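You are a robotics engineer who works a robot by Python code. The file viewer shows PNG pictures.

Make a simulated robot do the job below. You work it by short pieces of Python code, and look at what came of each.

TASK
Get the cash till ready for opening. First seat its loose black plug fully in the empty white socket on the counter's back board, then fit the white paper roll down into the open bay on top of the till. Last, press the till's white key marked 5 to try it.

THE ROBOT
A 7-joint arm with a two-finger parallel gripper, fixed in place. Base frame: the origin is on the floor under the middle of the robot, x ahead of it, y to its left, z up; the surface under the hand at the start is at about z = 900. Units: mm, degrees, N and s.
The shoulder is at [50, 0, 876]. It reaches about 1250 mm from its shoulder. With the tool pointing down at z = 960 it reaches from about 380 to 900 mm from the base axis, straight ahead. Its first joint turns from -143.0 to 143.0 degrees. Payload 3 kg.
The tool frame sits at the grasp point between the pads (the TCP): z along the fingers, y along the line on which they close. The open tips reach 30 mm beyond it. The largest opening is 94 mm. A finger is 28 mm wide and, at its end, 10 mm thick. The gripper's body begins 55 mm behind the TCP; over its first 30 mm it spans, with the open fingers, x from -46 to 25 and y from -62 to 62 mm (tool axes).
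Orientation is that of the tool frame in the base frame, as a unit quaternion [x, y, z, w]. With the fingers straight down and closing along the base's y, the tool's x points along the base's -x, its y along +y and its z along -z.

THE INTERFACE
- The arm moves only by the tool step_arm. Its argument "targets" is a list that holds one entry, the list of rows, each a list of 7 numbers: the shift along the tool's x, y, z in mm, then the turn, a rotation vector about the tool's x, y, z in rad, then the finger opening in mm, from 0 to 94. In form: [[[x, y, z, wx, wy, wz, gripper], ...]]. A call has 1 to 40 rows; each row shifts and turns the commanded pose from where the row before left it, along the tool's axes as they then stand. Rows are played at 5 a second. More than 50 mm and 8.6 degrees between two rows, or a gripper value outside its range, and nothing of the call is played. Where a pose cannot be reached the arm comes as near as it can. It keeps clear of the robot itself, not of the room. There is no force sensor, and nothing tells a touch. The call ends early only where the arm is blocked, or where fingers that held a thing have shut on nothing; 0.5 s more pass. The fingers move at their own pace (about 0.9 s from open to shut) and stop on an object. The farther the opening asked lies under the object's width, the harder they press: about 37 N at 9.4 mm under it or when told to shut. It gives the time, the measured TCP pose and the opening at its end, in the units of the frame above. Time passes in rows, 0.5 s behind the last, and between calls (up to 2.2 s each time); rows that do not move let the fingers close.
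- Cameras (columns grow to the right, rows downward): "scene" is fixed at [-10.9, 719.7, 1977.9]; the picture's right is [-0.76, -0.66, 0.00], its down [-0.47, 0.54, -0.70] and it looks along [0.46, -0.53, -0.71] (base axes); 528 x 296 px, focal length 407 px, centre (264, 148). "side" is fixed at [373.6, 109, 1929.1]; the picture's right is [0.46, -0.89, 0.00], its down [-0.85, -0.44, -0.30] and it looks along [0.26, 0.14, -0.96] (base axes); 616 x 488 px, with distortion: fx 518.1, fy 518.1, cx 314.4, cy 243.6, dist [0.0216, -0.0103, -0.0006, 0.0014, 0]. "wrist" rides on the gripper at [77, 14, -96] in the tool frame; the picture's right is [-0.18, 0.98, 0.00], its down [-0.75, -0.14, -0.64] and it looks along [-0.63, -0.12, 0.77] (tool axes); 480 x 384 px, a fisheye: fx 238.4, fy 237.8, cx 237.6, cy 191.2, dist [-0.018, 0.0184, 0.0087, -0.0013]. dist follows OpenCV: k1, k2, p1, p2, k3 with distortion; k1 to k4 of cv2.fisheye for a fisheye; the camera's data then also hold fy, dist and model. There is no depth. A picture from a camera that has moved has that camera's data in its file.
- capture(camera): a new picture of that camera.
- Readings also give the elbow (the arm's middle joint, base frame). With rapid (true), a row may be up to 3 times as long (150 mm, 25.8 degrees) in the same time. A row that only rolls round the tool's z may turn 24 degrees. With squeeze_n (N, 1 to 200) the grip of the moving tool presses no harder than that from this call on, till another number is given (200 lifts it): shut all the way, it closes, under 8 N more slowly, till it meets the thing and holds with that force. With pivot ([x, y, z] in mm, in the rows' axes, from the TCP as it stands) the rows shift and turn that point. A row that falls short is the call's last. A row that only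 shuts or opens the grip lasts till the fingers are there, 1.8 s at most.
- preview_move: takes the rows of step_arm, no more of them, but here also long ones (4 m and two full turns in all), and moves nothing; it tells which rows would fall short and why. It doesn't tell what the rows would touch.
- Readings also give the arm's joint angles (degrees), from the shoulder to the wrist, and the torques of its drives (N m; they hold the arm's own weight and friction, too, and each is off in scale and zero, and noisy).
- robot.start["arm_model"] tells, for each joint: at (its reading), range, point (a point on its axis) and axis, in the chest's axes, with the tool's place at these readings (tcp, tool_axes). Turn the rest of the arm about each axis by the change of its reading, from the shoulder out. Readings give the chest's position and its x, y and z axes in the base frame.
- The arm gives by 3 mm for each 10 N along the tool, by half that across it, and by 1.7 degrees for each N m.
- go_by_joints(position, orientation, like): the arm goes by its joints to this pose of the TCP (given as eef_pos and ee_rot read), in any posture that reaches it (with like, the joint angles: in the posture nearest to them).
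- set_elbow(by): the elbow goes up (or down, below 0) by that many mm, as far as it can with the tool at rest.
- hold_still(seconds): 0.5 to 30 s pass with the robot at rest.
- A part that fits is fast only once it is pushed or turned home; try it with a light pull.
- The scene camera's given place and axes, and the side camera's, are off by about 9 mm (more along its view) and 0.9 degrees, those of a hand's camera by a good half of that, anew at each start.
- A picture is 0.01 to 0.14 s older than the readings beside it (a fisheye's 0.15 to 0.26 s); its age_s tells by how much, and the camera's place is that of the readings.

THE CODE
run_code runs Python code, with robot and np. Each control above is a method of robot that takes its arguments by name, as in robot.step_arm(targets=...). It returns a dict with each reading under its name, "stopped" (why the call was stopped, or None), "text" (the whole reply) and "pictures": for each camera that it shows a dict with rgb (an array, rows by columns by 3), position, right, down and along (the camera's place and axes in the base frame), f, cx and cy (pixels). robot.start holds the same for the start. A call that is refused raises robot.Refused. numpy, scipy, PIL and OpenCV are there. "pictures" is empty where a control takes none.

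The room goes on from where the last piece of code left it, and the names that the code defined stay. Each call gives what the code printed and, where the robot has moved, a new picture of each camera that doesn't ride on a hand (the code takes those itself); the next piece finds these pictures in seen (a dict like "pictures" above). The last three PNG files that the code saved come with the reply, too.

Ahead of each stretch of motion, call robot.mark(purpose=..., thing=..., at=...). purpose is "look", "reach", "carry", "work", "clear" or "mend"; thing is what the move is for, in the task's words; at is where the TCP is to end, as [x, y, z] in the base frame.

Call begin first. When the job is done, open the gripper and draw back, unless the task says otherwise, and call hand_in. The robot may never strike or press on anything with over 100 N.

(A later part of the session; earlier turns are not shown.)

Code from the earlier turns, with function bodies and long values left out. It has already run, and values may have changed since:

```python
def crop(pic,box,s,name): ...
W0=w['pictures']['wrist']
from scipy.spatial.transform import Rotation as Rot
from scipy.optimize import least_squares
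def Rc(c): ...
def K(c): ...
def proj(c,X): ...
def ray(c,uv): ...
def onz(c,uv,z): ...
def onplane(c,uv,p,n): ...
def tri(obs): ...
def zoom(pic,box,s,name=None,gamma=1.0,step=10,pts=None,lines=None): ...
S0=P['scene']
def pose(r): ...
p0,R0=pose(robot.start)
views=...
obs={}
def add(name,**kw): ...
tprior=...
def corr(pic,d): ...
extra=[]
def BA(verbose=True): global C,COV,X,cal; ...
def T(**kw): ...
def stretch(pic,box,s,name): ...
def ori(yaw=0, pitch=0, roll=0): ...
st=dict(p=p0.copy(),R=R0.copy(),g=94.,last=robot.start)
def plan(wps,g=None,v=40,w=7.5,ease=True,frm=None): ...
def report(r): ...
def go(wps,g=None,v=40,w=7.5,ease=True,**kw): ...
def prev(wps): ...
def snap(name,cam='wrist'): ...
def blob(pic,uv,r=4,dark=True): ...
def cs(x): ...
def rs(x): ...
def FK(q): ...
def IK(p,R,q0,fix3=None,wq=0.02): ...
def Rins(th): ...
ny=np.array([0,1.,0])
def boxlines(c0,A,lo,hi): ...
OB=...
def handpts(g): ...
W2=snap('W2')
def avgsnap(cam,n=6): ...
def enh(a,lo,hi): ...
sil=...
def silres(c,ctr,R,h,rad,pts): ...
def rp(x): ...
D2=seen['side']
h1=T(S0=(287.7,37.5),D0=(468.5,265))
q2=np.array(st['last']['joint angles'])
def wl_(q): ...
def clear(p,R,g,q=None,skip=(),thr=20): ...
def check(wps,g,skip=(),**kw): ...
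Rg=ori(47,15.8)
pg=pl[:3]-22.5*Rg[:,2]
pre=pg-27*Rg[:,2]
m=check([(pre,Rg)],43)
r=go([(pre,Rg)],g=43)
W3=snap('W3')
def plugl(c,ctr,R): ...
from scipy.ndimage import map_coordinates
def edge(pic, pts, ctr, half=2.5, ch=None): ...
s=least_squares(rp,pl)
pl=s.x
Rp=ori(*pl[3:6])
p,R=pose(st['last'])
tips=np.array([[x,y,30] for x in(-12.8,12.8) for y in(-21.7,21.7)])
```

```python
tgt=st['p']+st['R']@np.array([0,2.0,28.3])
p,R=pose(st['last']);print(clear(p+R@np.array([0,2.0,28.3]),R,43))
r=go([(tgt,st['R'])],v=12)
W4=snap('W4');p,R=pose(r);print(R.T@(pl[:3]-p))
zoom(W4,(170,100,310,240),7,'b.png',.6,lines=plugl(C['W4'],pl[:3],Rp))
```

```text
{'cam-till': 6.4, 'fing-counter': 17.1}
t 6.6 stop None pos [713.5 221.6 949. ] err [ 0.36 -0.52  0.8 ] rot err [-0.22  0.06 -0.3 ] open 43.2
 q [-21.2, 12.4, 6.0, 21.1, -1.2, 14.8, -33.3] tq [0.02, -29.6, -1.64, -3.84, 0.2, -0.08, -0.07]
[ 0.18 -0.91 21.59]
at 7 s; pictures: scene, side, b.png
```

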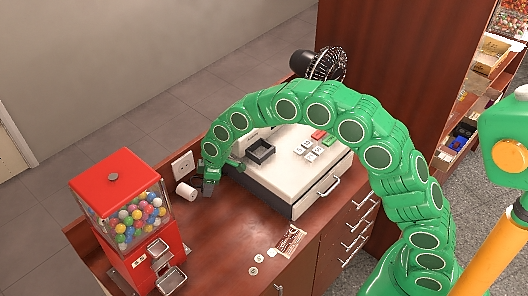

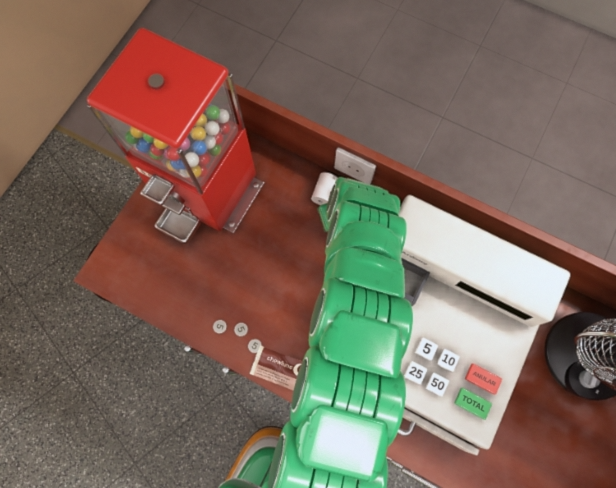

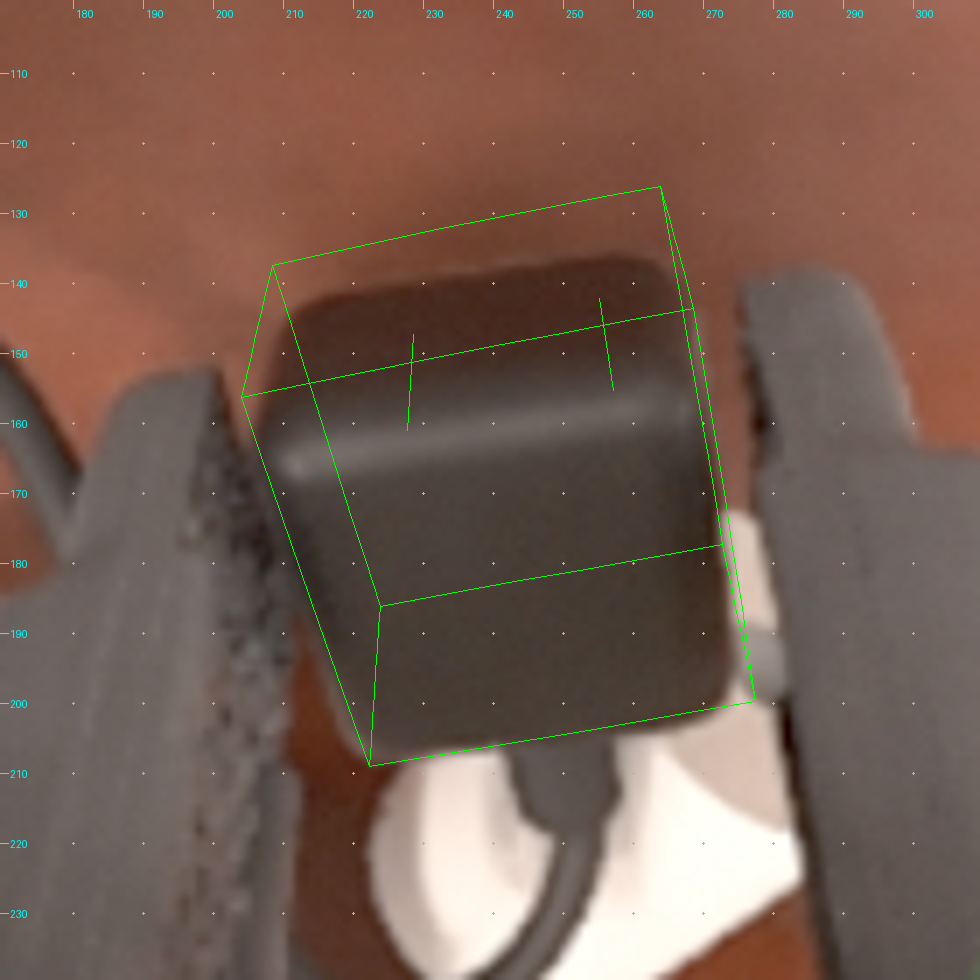

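```python
W4=snap('W4');A4=avgsnap('wrist',3);print(np.abs(A4-W4['rgb']).mean())
crop(W4,(0,0,480,384),2,'a.png')
sil4=np.array([(217,141.7),(228,139.7),(240,138),(252,136),(259,136.2),(264.3,139),(267.3,146),(270,158),(272,172),(273.5,186),(274,196),(272.5,201),(267,203.3),(260,204.3),(240,206.5),(231,207.5),(224,207.8),(219.5,204.5),(215,194),(211,182),(206,163),(207.5,154),(210.5,145.5)])
def normals(L):
    L=np.array(L,float);t=np.roll(L,-1,0)-np.roll(L,1,0);return np.c_[t[:,1],-t[:,0]]
e4=edge(W4,sil4,normals(sil4),1.5)
def rp4(x,con=True):
    R=ori(*x[3:6]);r=[silres(C['W4'],x[:3],R,pl[6:9],pl[9],e4)/.4]
    if con:
        for y in(-9.5,9.5): r.append([((x[:3]+R@[0,y,29])[2]-(pl[:3]+Rp@[0,y,29])[2])/.7])
    return np.concatenate(r)
for con in(False,True):
    s=least_squares(rp4,pl[:6],args=(con,),loss='soft_l1');print(s.cost,s.x,np.sqrt(np.diag(np.linalg.inv(s.jac.T@s.jac))),s.x[:3]+ori(*s.x[3:])@[0,0,29],pl[:3]+Rp@[0,0,29])
pl4=s.x
zoom(W4,(170,100,310,240),7,'b.png',.6,lines=plugl(C['W4'],pl4[:3],ori(*pl4[3:])),pts=e4)
```

```text
2.7590422453703702
9.220727608169527 [718.79 224.82 931.93  45.56   7.8    0.72] [0.64 0.62 0.84 0.47 2.5  0.66] [721.29 227.88 903.2 ] [724.38 231.32 900.56]
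17.02349713170102 [719.98 225.82 930.35  45.27  13.68   0.43] [0.44 0.36 0.56 0.62 2.46 0.89] [724.66 230.84 902.17] [724.38 231.32 900.56]
at 7 s; pictures: a.png, b.png
```

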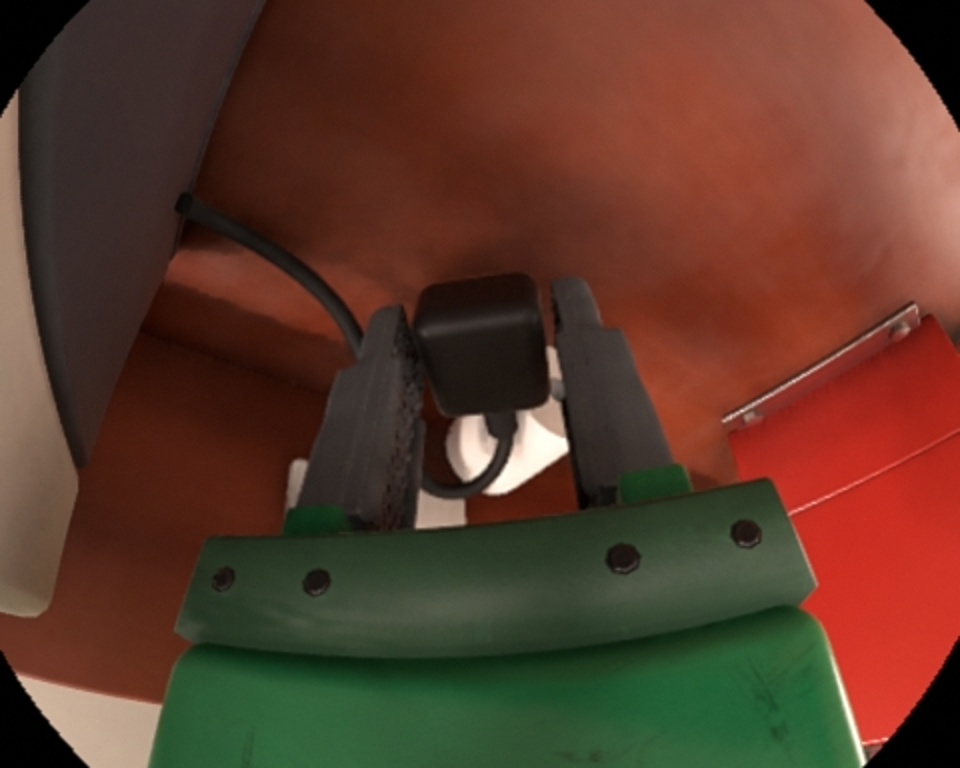

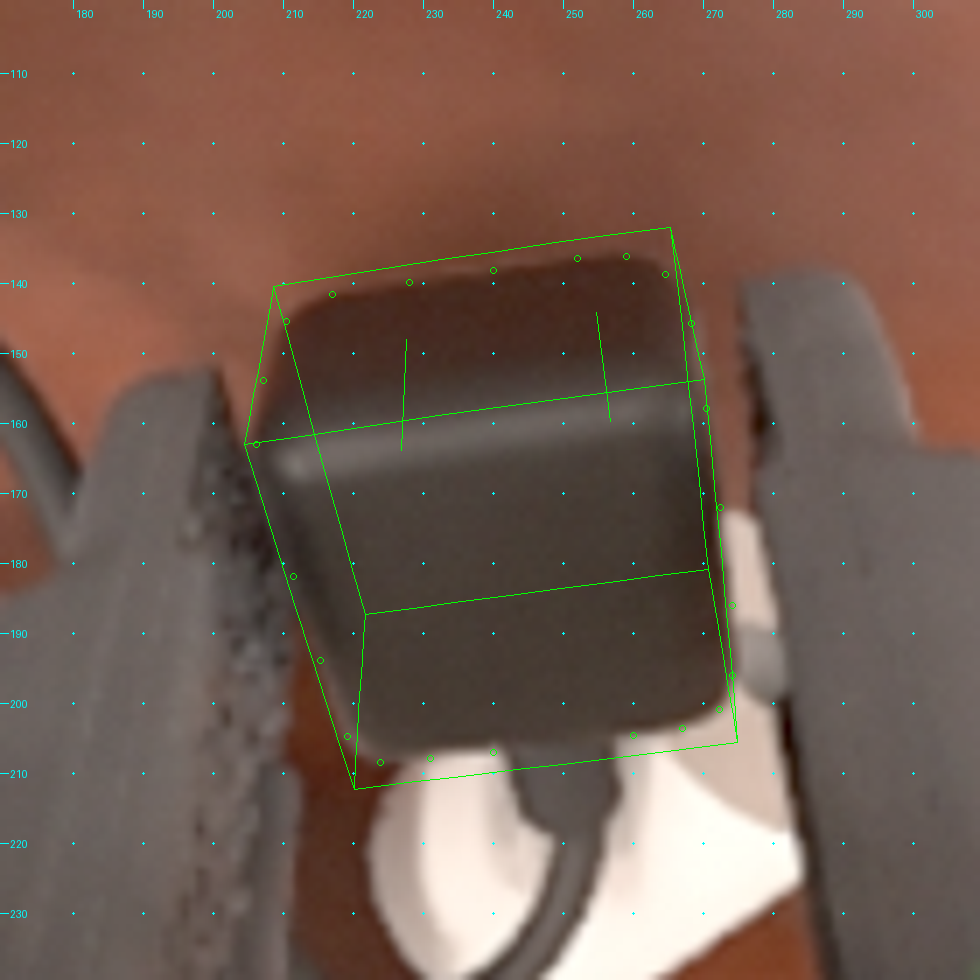

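```python
def rows_go(rows,**kw):
    r=robot.step_arm(targets=[[list(map(float,a)) for a in rows]],**kw)
    for a in rows:
        st['p']=st['p']+st['R']@np.array(a[:3],float);st['R']=st['R']@Rot.from_rotvec(a[3:6]).as_matrix();st['g']=a[6]
    report(r)
    if r['stopped']: print(r['text']);st['p'],st['R']=pose(r)
    return r
robot.mark(purpose='reach',thing='black plug',at=(st['p']-4*st['R'][:,2]).tolist())
r=rows_go([[-.5,0,-4,0,0,0,40],[0,0,0,0,0,0,0]])
W5=snap('W5');crop(W5,(0,0,480,384),2,'a.png')
zoom(W5,(180,110,300,230),8,'b.png',.6)
```

```text
t 7.2 stop None pos [715.1 221.8 954.2] err [2.38 0.12 2.02] rot err [-0.26  0.17 -0.29] open 35.1
 q [-21.2, 12.4, 6.0, 21.0, -1.2, 15.0, -33.3] tq [-0.13, -28.93, -1.74, -5.16, 0.15, -0.22, -0.08]
at 7 s; pictures: scene, side, a.png, b.png
```

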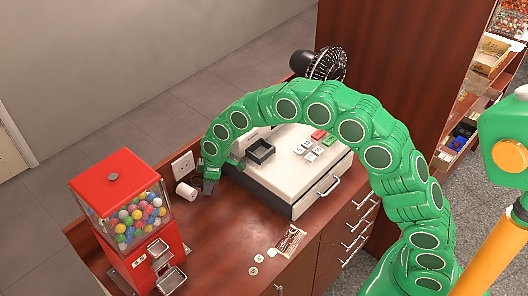

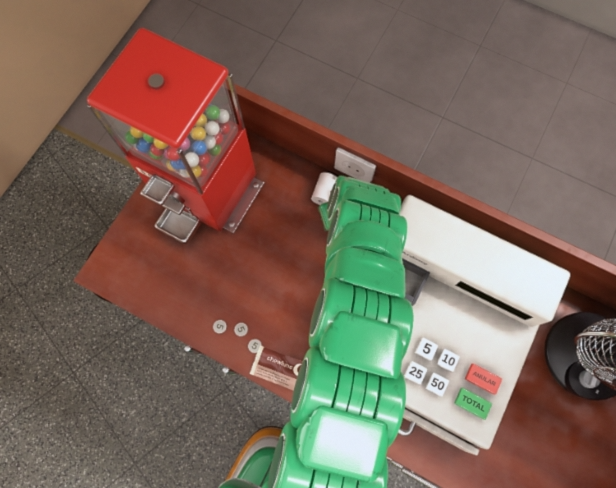

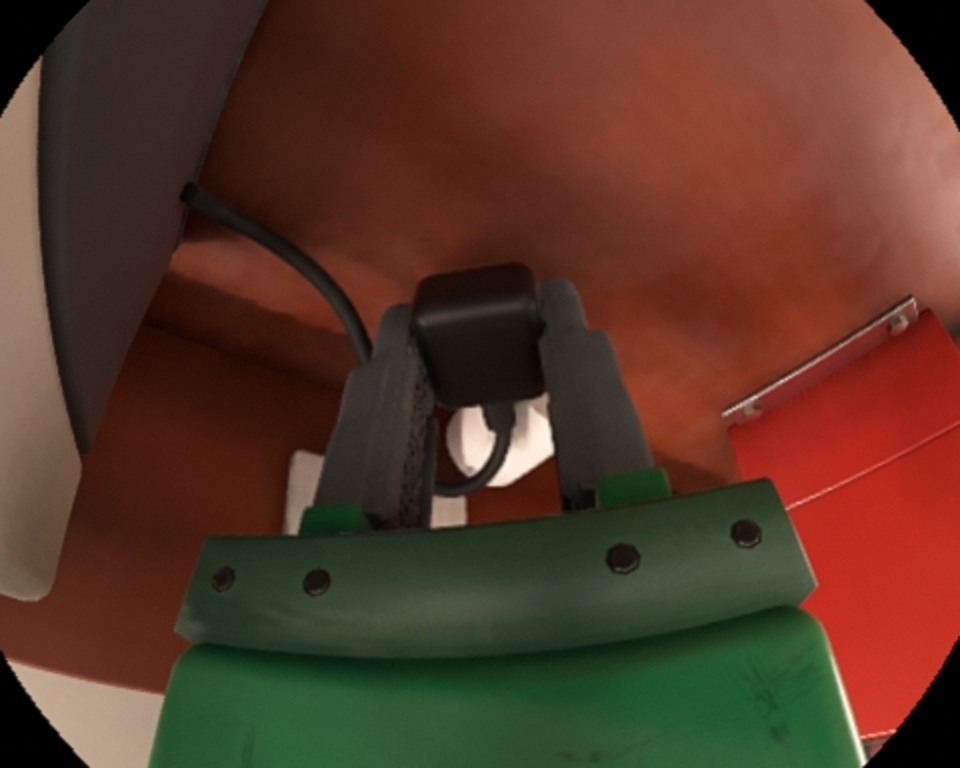

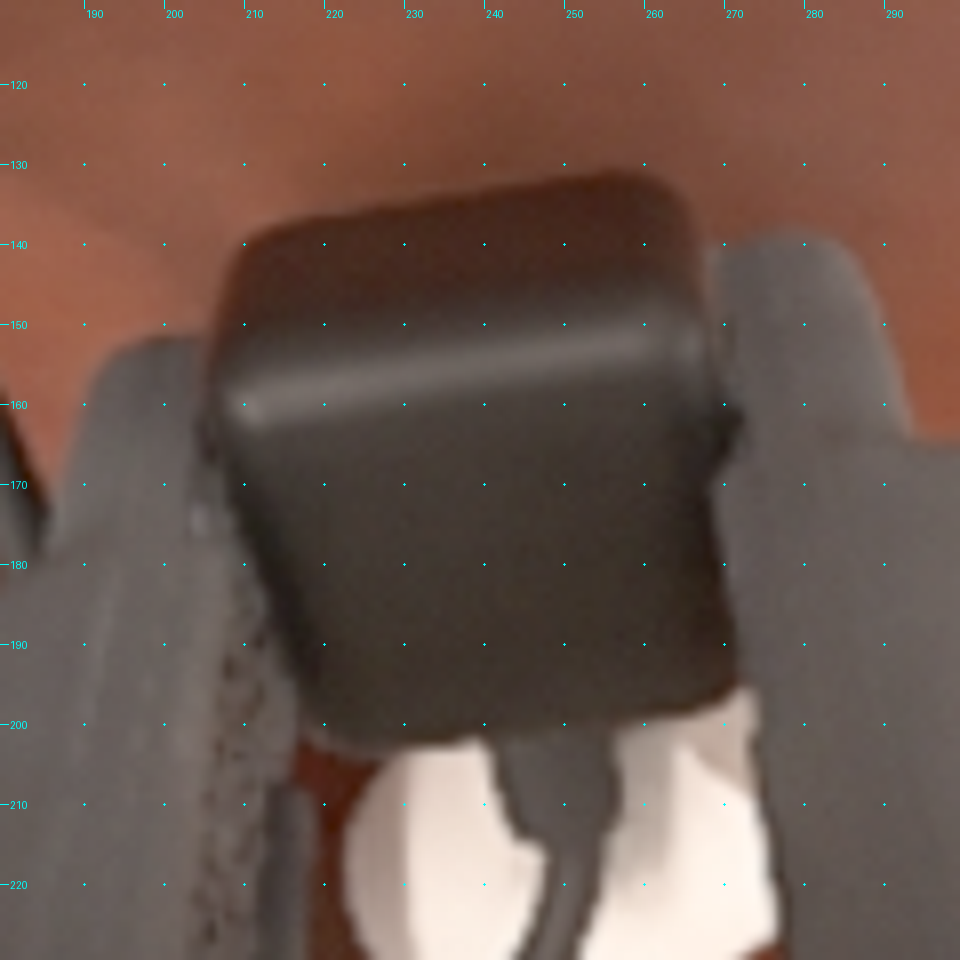

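```python
def toolcam(pic=None):
    return dict(W0,position=R0.T@(corr(W0,cal['wrist'])['position']-p0),**dict(zip(('right','down','along'),Rc(corr(W0,cal['wrist']))@R0)))
CT=toolcam()
sil5=np.array([(206,153),(207.3,145.5),(210,139.7),(216,137),(226,135.4),(238,133.4),(250,131.4),(257,130.8),(262.5,132.7),(266,137.5),(267.7,146),(271,195.7),(266,198.4),(259,199.5),(238,201.8),(231,202.8),(223,203.4),(218.5,201.5)])
p5,R5=views['W5']['p'],views['W5']['R']
def rp5(x,con):
    Rr=Rot.from_rotvec(np.radians(x[3:6])).as_matrix();r=[silres(CT,x[:3],Rr,pl[6:9],pl[9],sil5)/.4,[x[3]/.7,x[5]/.7]]
    if con: r.append([((p5+R5@(x[:3]+Rr@[0,0,29]))[2]-(pl[:3]+Rp@[0,0,29])[2])/1])
    return np.concatenate(r)
for con in (False,True):
    s=least_squares(rp5,[0,0,23,0,0,0],args=(con,));print(s.cost,s.x,np.sqrt(np.diag(np.linalg.inv(s.jac.T@s.jac))))
def RR(phi,psi): return ori(0,phi)@Rot.from_euler('z',psi,degrees=True).as_matrix()
off=np.array([0,0,24.])
def at(c,R): return (np.array(c,float)-R@off,R)
wps=[at((718,228,950),ori(38,14)),at((720,232,965),RR(18,0)),at((725,235,974),RR(34,50)),at((733,237,979),RR(53,100)),at((742,238,980),RR(70,142)),at((750,238.8,979),RR(84,180))]
m=check(wps,35,w=8.2)
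```

```text
7.283539674801588 [ 1.18 -0.29 23.15  0.01  6.6   1.35] [0.3  0.12 0.54 0.5  1.55 0.38]
9.684112508537753 [ 0.83 -0.36 23.85 -0.12  4.56  1.3 ] [0.31 0.12 0.58 0.47 1.92 0.38]
35 {'cam-till': 19.8, 'fing-roll': 8.1, 'wrist-till': 17.7} [-35.  12.  28.  34.  -0. -30. 136.] every row is in reach
at 7 s; pictures: scene, side
```

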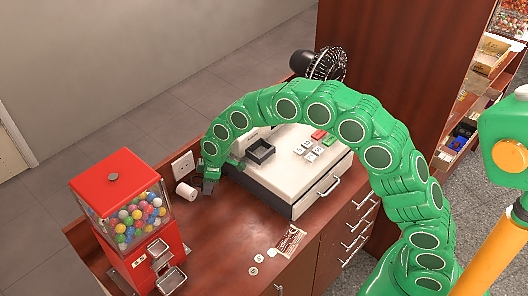

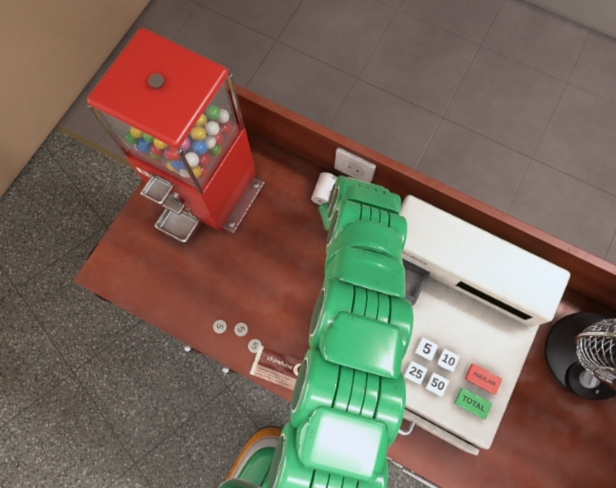

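```python
for w_ in wps[3:]:
    for j3 in (0,12,24,35):
        q,e=IK(w_[0],w_[1],np.array([-30,12,j3,30,0,-15,120.]),j3);print(q.round(0),round(e,1),clear(w_[0],w_[1],35,q))
robot.mark(purpose='carry',thing='black plug',at=wps[-1][0].tolist())
r=go(wps[:4],g=0,w=8.2)
W6=snap('W6');crop(W6,(0,0,480,384),2,'a.png')
```

```text
[-28.   9.  -0.  30.  57.  -9.  64.] 0.0 {'fing-roll': 16.0}
[-34.   8.  12.  30.  55. -13.  48.] 0.0 {'fing-roll': 16.0}
[-40.   7.  24.  29.  48. -17.  33.] 0.0 {'fing-roll': 16.0}
[-45.   6.  35.  29.  40. -20.  21.] 0.0 {'fing-roll': 16.0}
[-31.  10.   0.  32.  37. -18. 129.] 0.0 {'fing-roll': 8.7}
[-34.  10.  12.  33.  30. -21. 113.] 0.0 {'fing-roll': 8.7}
[-36.   9.  24.  33.  21. -23.  96.] 0.0 {'fing-roll': 8.7}
[-39.   9.  35.  33.  11. -25.  81.] 0.0 {'fing-roll': 8.7}
[-33.  12.   0.  33.  34. -25. 172.] 9.1 {}
[-34.  12.  12.  34.  20. -28. 159.] 0.0 {}
[-34.  12.  24.  34.   5. -30. 142.] 0.0 {}
[-35.  12.  35.  34.  -9. -30. 127.] 0.0 {'wrist-till': 6.3}
t 12.3 stop None pos [714.6 237.7 995.3] err [0.77 0.7  1.86] rot err [-0.56 -0.08  0.2 ] open 35.2
 q [-23.1, 8.7, -10.8, 29.6, 53.2, -5.3, 83.2] tq [0.25, -21.76, 2.37, -1.68, 0.0, -0.07, 0.0]
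at 12 s; pictures: scene, side, a.png
```

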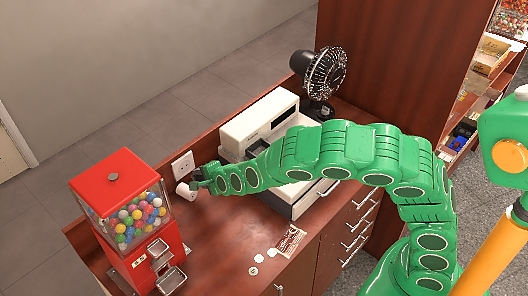

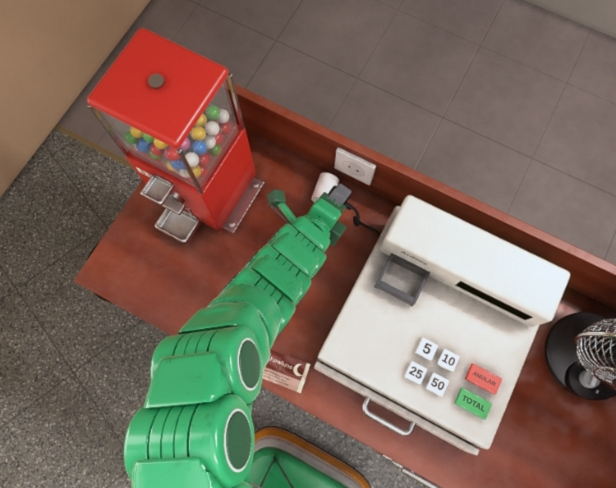

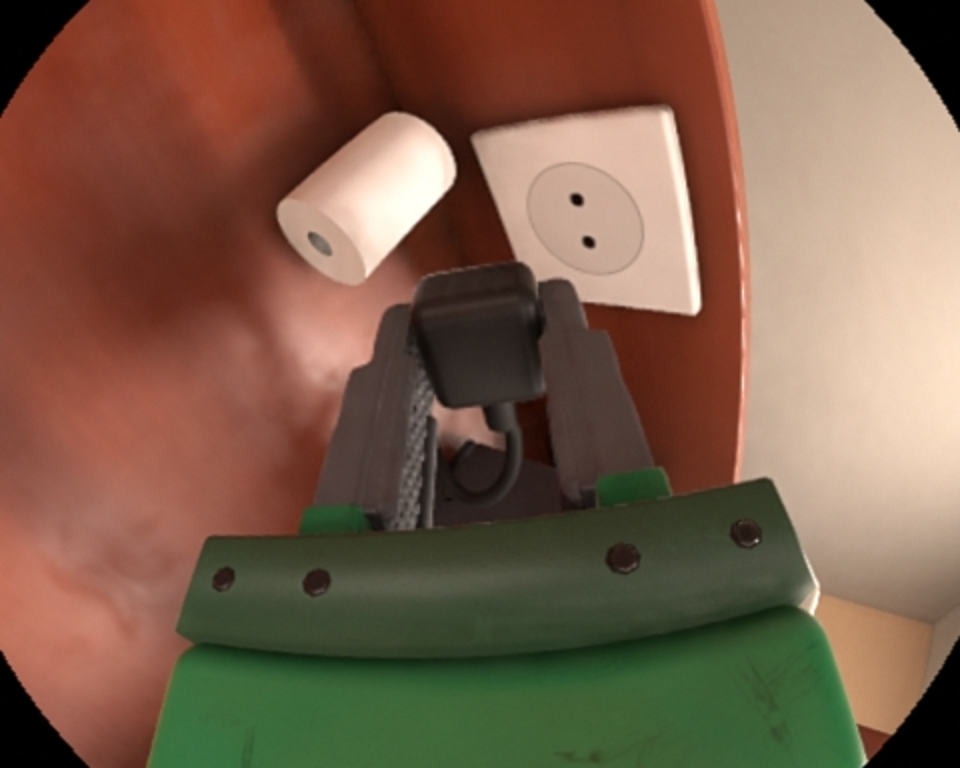

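```python
S6=seen['scene'];D6=seen['side']
add('holeL',W6=blob(W6,(288.3,99.5),6));add('holeR',W6=blob(W6,(294.2,121),6));add('rollend',W6=blob(W6,(159.8,121.5),9))
import inspect
PN=[.7,.7,.7,.15,.15,.15]
def BA(verbose=True,show=None):
    global cal,X,C,COV,WD
    names=[n for n in obs if len(obs[n])>1 or n in tprior]
    wv=[v for v in views if views[v]['cam']=='wrist']
    x0=[cal['scene'],cal['side'],cal['wrist'],np.zeros(6*len(wv))]
    for n in names:
        x0.append(X[n] if n in X else np.array(tprior[n][0],float) if n in tprior else tri([(C[v],uv) for v,uv in obs[n].items()])[0])
    x0=np.concatenate(x0);o=18+6*len(wv)
    byv={v:[[(i,obs[n][v]) for i,n in enumerate(names) if v in obs[n] and (n in tprior)==t] for t in(False,True)] for v in views}
    def unp(x):
        cal=dict(scene=x[:6],side=x[6:12],wrist=x[12:18])
        C0={v:corr(V['pic'],cal[V['cam']]) for v,V in views.items()}
        C=dict(C0)
        for i,v in enumerate(wv):
            d=x[18+6*i:24+6*i];Q=Rot.from_rotvec(np.radians(d[3:])).as_matrix();c=dict(C0[v]);pp=views[v]['p']
            c['position']=pp+d[:3]+Q@(c['position']-pp)
            for k in('right','down','along'): c[k]=Q@c[k]
            C[v]=c
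        return cal,C0,C,{n:x[o+3*i:o+3*i+3] for i,n in enumerate(names)}
    def res(x):
        cal,C0,C,X=unp(x);XX=x[o:].reshape(-1,3)
        r=[cal['scene']/[7,7,12,.7,.7,.7],cal['side']/[7,7,12,.7,.7,.7],cal['wrist']/[4,4,6,.45,.45,.45],x[18:o]/np.tile(PN,len(wv))]
        for n in names:
            if n in tprior: r.append((X[n]-tprior[n][0])/tprior[n][1])
        for v,(a,b) in byv.items():
            if a: r.append(((proj(C[v],XX[[i for i,_ in a]])-[u for _,u in a])/np.array([.2 if names[i].startswith('hole') else .5 for i,_ in a])[:,None]).ravel())
            if b: r.append((proj(C0[v],views[v]['p']+XX[[i for i,_ in b]]@views[v]['R'].T)-[u for _,u in b]).ravel())
        for f in extra: r.append(np.atleast_1d(f(X)))
        return np.concatenate(r)
    s=least_squares(res,x0,loss='soft_l1',f_scale=2)
    cal,C0,C,X=unp(s.x);COV=np.linalg.inv(s.jac.T@s.jac);sd=np.sqrt(np.diag(COV));WD={v:s.x[18+6*i:24+6*i] for i,v in enumerate(wv)}
    if verbose:
        print('cost',s.cost,cal['wrist'],sd[12:18]);print({v:d for v,d in WD.items() if np.abs(d).max()>1e-3})
        for i,n in enumerate(names):
            if show is None or n in show: print(n,X[n].round(1),sd[o+3*i:o+3*i+3].round(1),{v:float(np.linalg.norm(proj(C0[v] if n in tprior else C[v],views[v]['p']+views[v]['R']@X[n] if n in tprior else X[n])[0]-uv).round(1)) for v,uv in obs[n].items()})
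pcobs={k:obs[k] for k in('pc1','pc2','pc3','pc4')}
SH=['holeL','holeR','rollend','plBL','plBR','plTL','plTR']
BA(show=SH)
zoom(W6,(125,40,365,215),4,'a.png',.7,step=20)
zoom(W6,(190,120,290,220),10,'b.png',.6)
m=check(wps[4:],35,w=8.2)
```

```text
cost 25.975921507728444 [-2.85 -4.97  1.22 -0.36 -0.03  0.24] [0.72 1.03 1.16 0.23 0.19 0.21]
{'W0': array([ 0.14, -0.08,  0.36,  0.05, -0.14, -0.03]), 'W1': array([-0.21,  0.26, -0.06, -0.03,  0.12,  0.  ]), 'W2': array([-0.44, -0.27,  0.39,  0.  , -0.03,  0.01]), 'W6': array([ 0.46, -0.16, -0.42, -0.01,  0.02,  0.  ])}
holeL [805.4 248.5 979.6] [1.3 0.8 1.3] {'S0': 0.1, 'D0': 0.0, 'W0': 0.2, 'W1': 0.1, 'W2': 0.1, 'W6': 0.0}
holeR [805.3 229.6 979.6] [1.3 0.8 1.3] {'S0': 0.2, 'D0': 0.0, 'W1': 0.0, 'W2': 0.1, 'W6': 0.1}
plBL [806.6 281.4 938. ] [1.7 0.9 1.6] {'S0': 0.2, 'D0': 0.2, 'W0': 0.2, 'W1': 0.3, 'W2': 0.2}
plBR [805.9 196.8 938. ] [1.7 0.9 1.6] {'S0': 0.1, 'D0': 0.2, 'W1': 0.3, 'W2': 0.1}
plTL [ 807.3  281.5 1018.3] [1.7 1.  1.5] {'S0': 0.6, 'D0': 0.7, 'W0': 0.9, 'W1': 0.4}
plTR [ 807.2  196.3 1018.2] [1.6 1.  1.5] {'S0': 0.2, 'D0': 0.3, 'W1': 0.3}
rollend [733.4 274.  920.5] [1.3 0.7 1.7] {'S0': 0.2, 'D0': 0.4, 'W0': 0.3, 'W1': 0.4, 'W2': 0.4, 'W6': 0.4}
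13 {'fing-roll': 7.9, 'wrist-till': 18.5} [-35.  12.  28.  34.   0. -30. 137.] every row is in reach
at 12 s; pictures: scene, side, a.png, b.png
```

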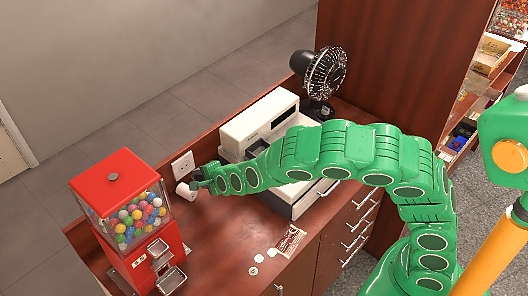

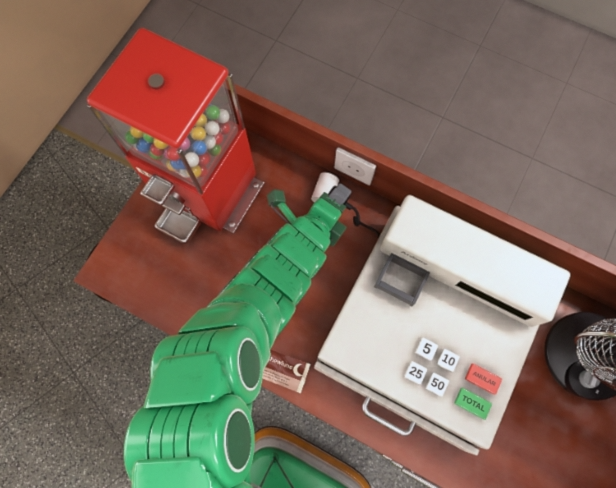

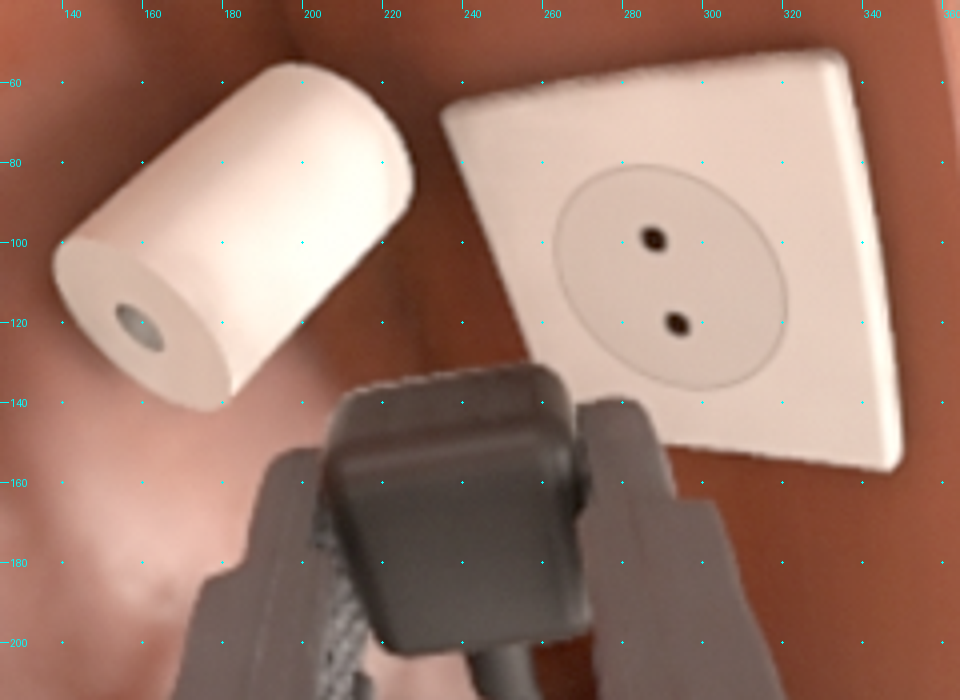

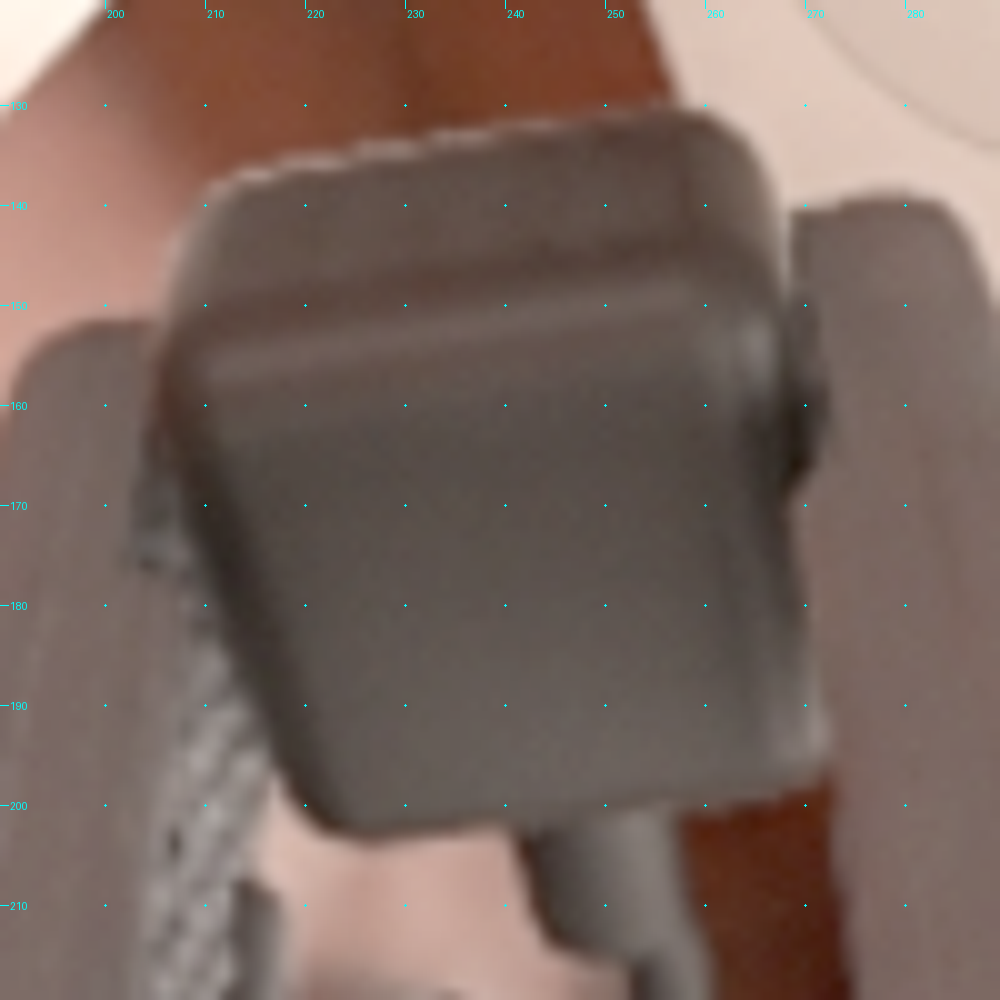

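```python
wps2=[at((741,237,984),RR(70,142)),at((750,239,979.5),RR(84,180))]
m=check(wps2,35,w=8.2)
r=go(wps2,g=0,w=8.2)
W7=snap('W7');crop(W7,(0,0,480,384),2,'a.png')
S7=robot.capture(camera='scene')['pictures']['scene'];D7=robot.capture(camera='side')['pictures']['side']
zoom(S7,(165,140,235,205),15,'b.png',0.8)
zoom(D7,(305,140,395,235),11,'c.png',0.8)
```

```text
13 {'fing-roll': 11.5, 'wrist-till': 18.8} [-35.  12.  28.  34.   0. -30. 137.] every row is in reach
t 15.2 stop None pos [725.5 237.4 982. ] err [-0.63 -1.6  -0.01] rot err [-0.15 -0.25  0.17] open 35.1
 q [-34.5, 11.5, 29.4, 34.3, -2.1, -29.9, 134.4] tq [-0.14, -21.78, -4.85, 0.49, -1.66, 0.24, 0.07]
at 15 s; pictures: scene, side, a.png, b.png, c.png
```

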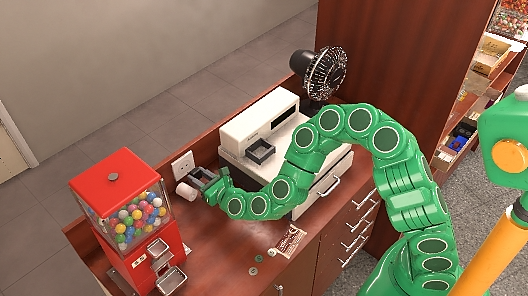

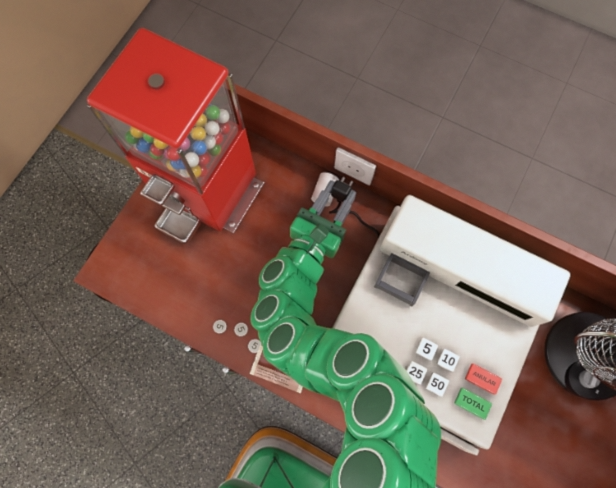

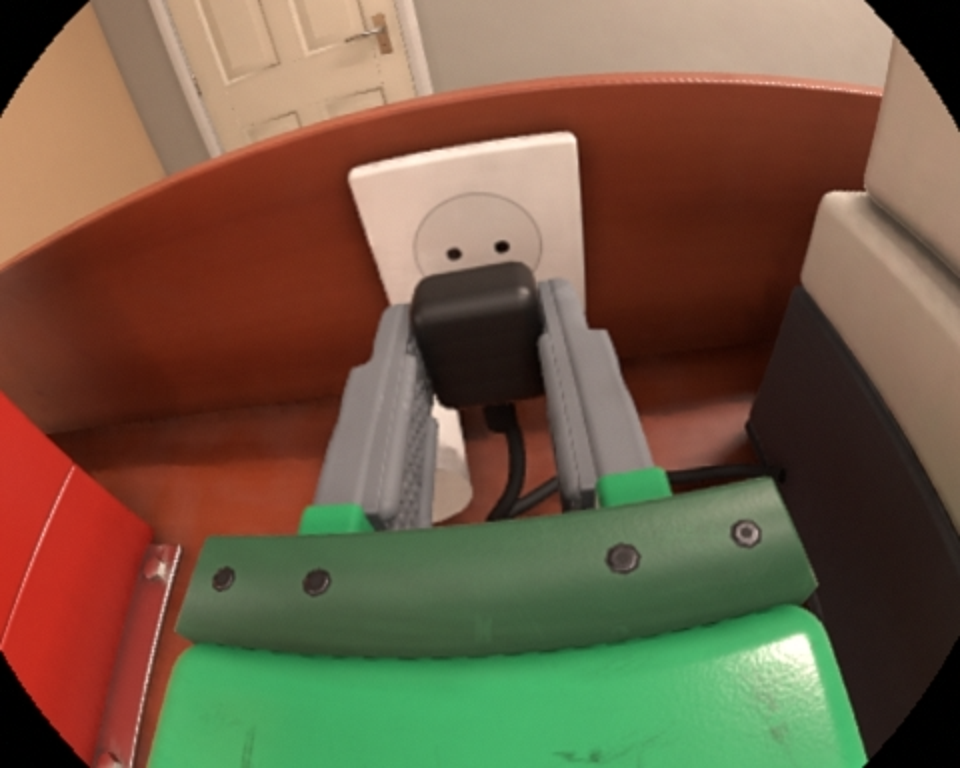

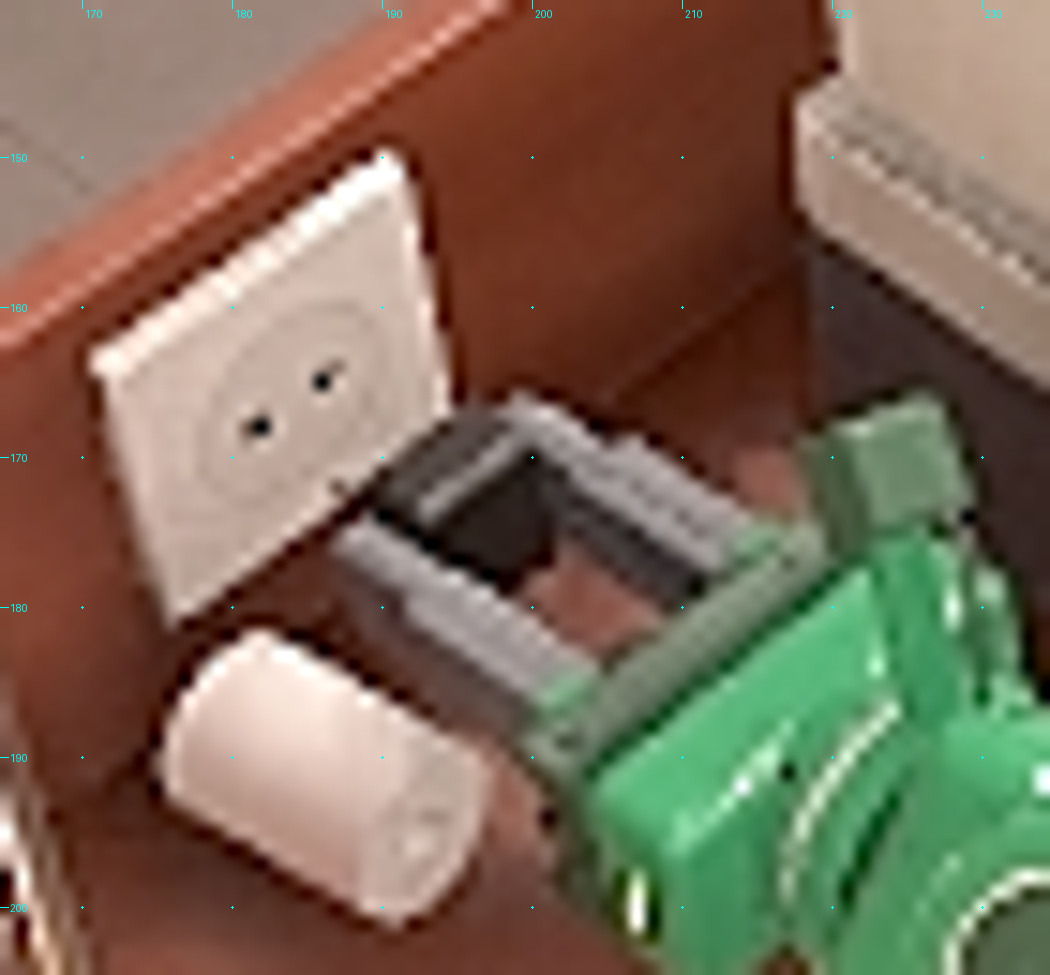

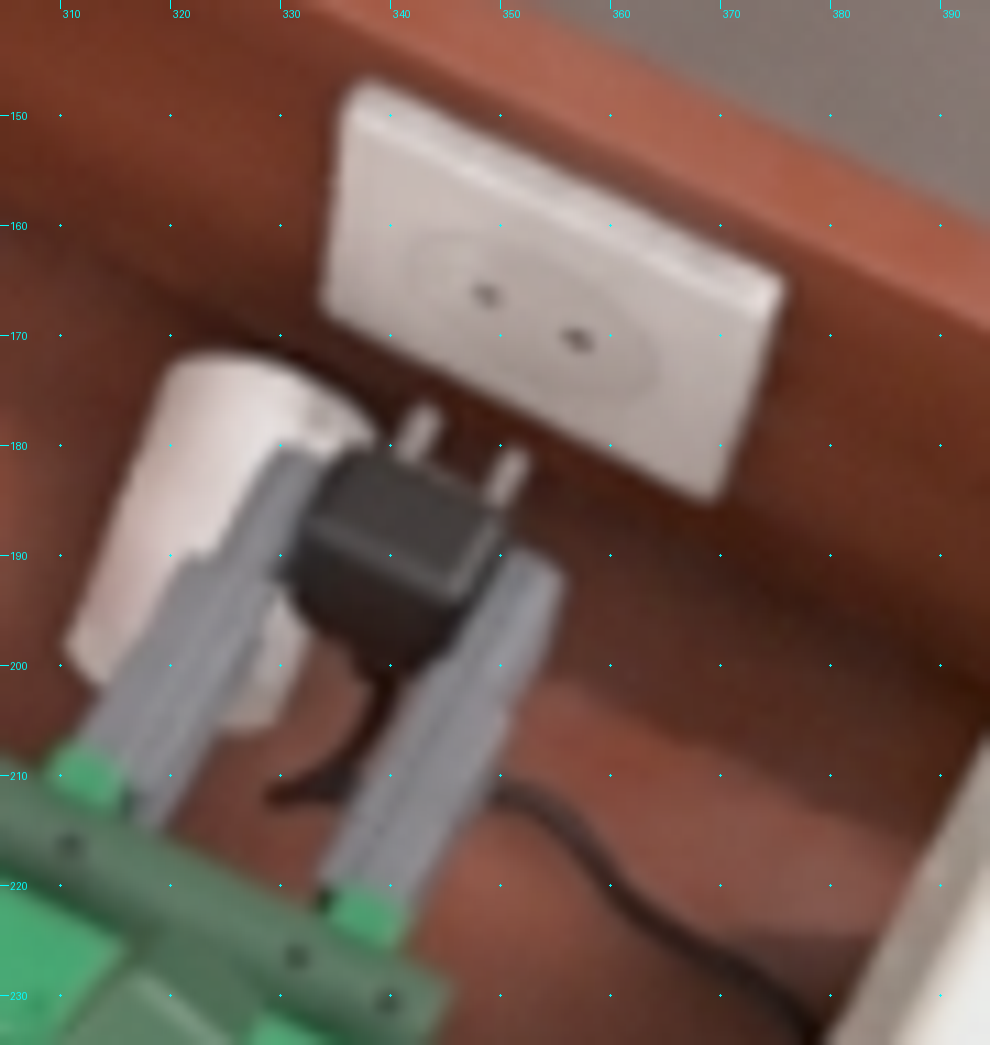

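```python
p7,R7=views['W7']['p'],views['W7']['R']
views['S7']=dict(pic=S7,cam='scene',p=p7,R=R7);views['D7']=dict(pic=D7,cam='side',p=p7,R=R7);C['S7']=C['S0'];C['D7']=C['D0']
add('holeL',W7=blob(W7,(227.2,126.7),6),D7=blob(D7,(348.6,166.3),3));add('holeR',W7=blob(W7,(250.8,123.2),6),D7=blob(D7,(357,170.4),3))
for n,w_,d_,pr in (('sc2',(158.3,291),(310.8,216.3),(26,-21,-62)),('sc3',(311.3,279),(331.5,226.6),(26,21,-62)),('sc4',(372.8,266.7),(340,230.6),(26,41,-62))):
    tprior[n]=(pr,(5,5,5));add(n,W7=w_,D7=blob(D7,d_,3))
extra.append(lambda X:[(X['sc2'][1]+X['sc3'][1])/.2,(X['sc2'][0]-X['sc3'][0])/.1,(X['sc2'][2]-X['sc3'][2])/.1,(X['sc4'][0]-X['sc3'][0])/.1,(X['sc4'][2]-X['sc3'][2])/.1])
BA(show=SH+['sc2','sc3','sc4','tLin','tRin'])
CT=toolcam()
AW=avgsnap('wrist',4);AD=avgsnap('side',6);AS=avgsnap('scene',6)
W7a=dict(W7,rgb=AW.astype(np.uint8));D7a=dict(D7,rgb=AD.astype(np.uint8));S7a=dict(S7,rgb=AS.astype(np.uint8))
Q=Rot.from_rotvec(np.radians(WD['W7'][3:])).as_matrix();p7c=p7+WD['W7'][:3];R7c=Q@R7
ctr=p7c+R7c@[1,-.3,23.5];Rr=R7c@Rot.from_euler('y',6,degrees=True).as_matrix()
zoom(W7a,(190,110,290,220),9,'a.png',.6)
zoom(S7a,(175,155,215,190),25,'b.png',0.8,lines=plugl(C['S0'],ctr,Rr))
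zoom(D7a,(320,160,365,210),20,'c.png',0.7,lines=plugl(C['D0'],ctr,Rr))
print(ctr+Rr@[0,0,30],T(S0=(187,171.8),D0=(343.3,177.3)))
```

```text
cost 41.89180606004962 [-2.   -3.84  0.63 -0.14 -0.21  0.26] [0.49 0.9  1.03 0.21 0.15 0.19]
{'W0': array([ 0.31,  0.06,  0.51,  0.1 , -0.23, -0.05]), 'W1': array([ 0.12,  0.27,  0.03, -0.02,  0.08,  0.01]), 'W2': array([-0.38, -0.38,  0.22,  0.02, -0.02, -0.01]), 'W6': array([ 0.72,  0.15, -0.84,  0.  ,  0.04,  0.01]), 'W7': array([ 0.48, -0.33,  0.64, -0.03, -0.04, -0.01])}
holeL [806.1 248.5 979.4] [1.2 0.5 0.9] {'S0': 0.1, 'D0': 0.1, 'W0': 0.3, 'W1': 0.1, 'W2': 0.1, 'W6': 0.0, 'W7': 0.1, 'D7': 0.3}
holeR [805.9 229.5 979.4] [1.2 0.5 0.9] {'S0': 0.3, 'D0': 0.1, 'W1': 0.1, 'W2': 0.0, 'W6': 0.1, 'W7': 0.2, 'D7': 0.1}
plBL [807.3 281.4 937.6] [1.6 0.7 1.3] {'S0': 0.2, 'D0': 0.3, 'W0': 0.3, 'W1': 0.3, 'W2': 0.2}
plBR [806.4 196.6 937.6] [1.6 0.7 1.3] {'S0': 0.2, 'D0': 0.2, 'W1': 0.3, 'W2': 0.2}
plTL [ 808.1  281.5 1018.1] [1.6 0.8 1.3] {'S0': 0.6, 'D0': 0.7, 'W0': 0.8, 'W1': 0.4}
plTR [ 807.8  196.1 1018.1] [1.6 0.8 1.3] {'S0': 0.2, 'D0': 0.3, 'W1': 0.3}
rollend [733.5 274.1 920.4] [1.3 0.6 1.4] {'S0': 0.3, 'D0': 0.5, 'W0': 0.3, 'W1': 0.5, 'W2': 0.4, 'W6': 0.6}
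tLin [ 12.5 -47.2  29.9] [1.  0.6 1.2] {'W0': 0.4, 'S0': 1.3}
tRin [12.8 47.7 29.7] [0.9 0.5 1.2] {'W0': 0.8, 'S0': 0.4, 'D0': 0.2}
sc2 [ 26.6 -20.5 -65.7] [1.6 0.6 1.2] {'W7': 0.5, 'D7': 3.1}
sc3 [ 26.6  20.5 -65.7] [1.6 0.6 1.2] {'W7': 0.4, 'D7': 2.9}
sc4 [ 26.6  37.3 -65.7] [1.6 1.  1.2] {'W7': 0.1, 'D7': 2.6}
[779.46 237.52 981.45] (array([780.4, 247.5, 978.4]), [[0.1, 0.0], [-0.0, -0.1]])
at 15 s; pictures: a.png, b.png, c.png
```

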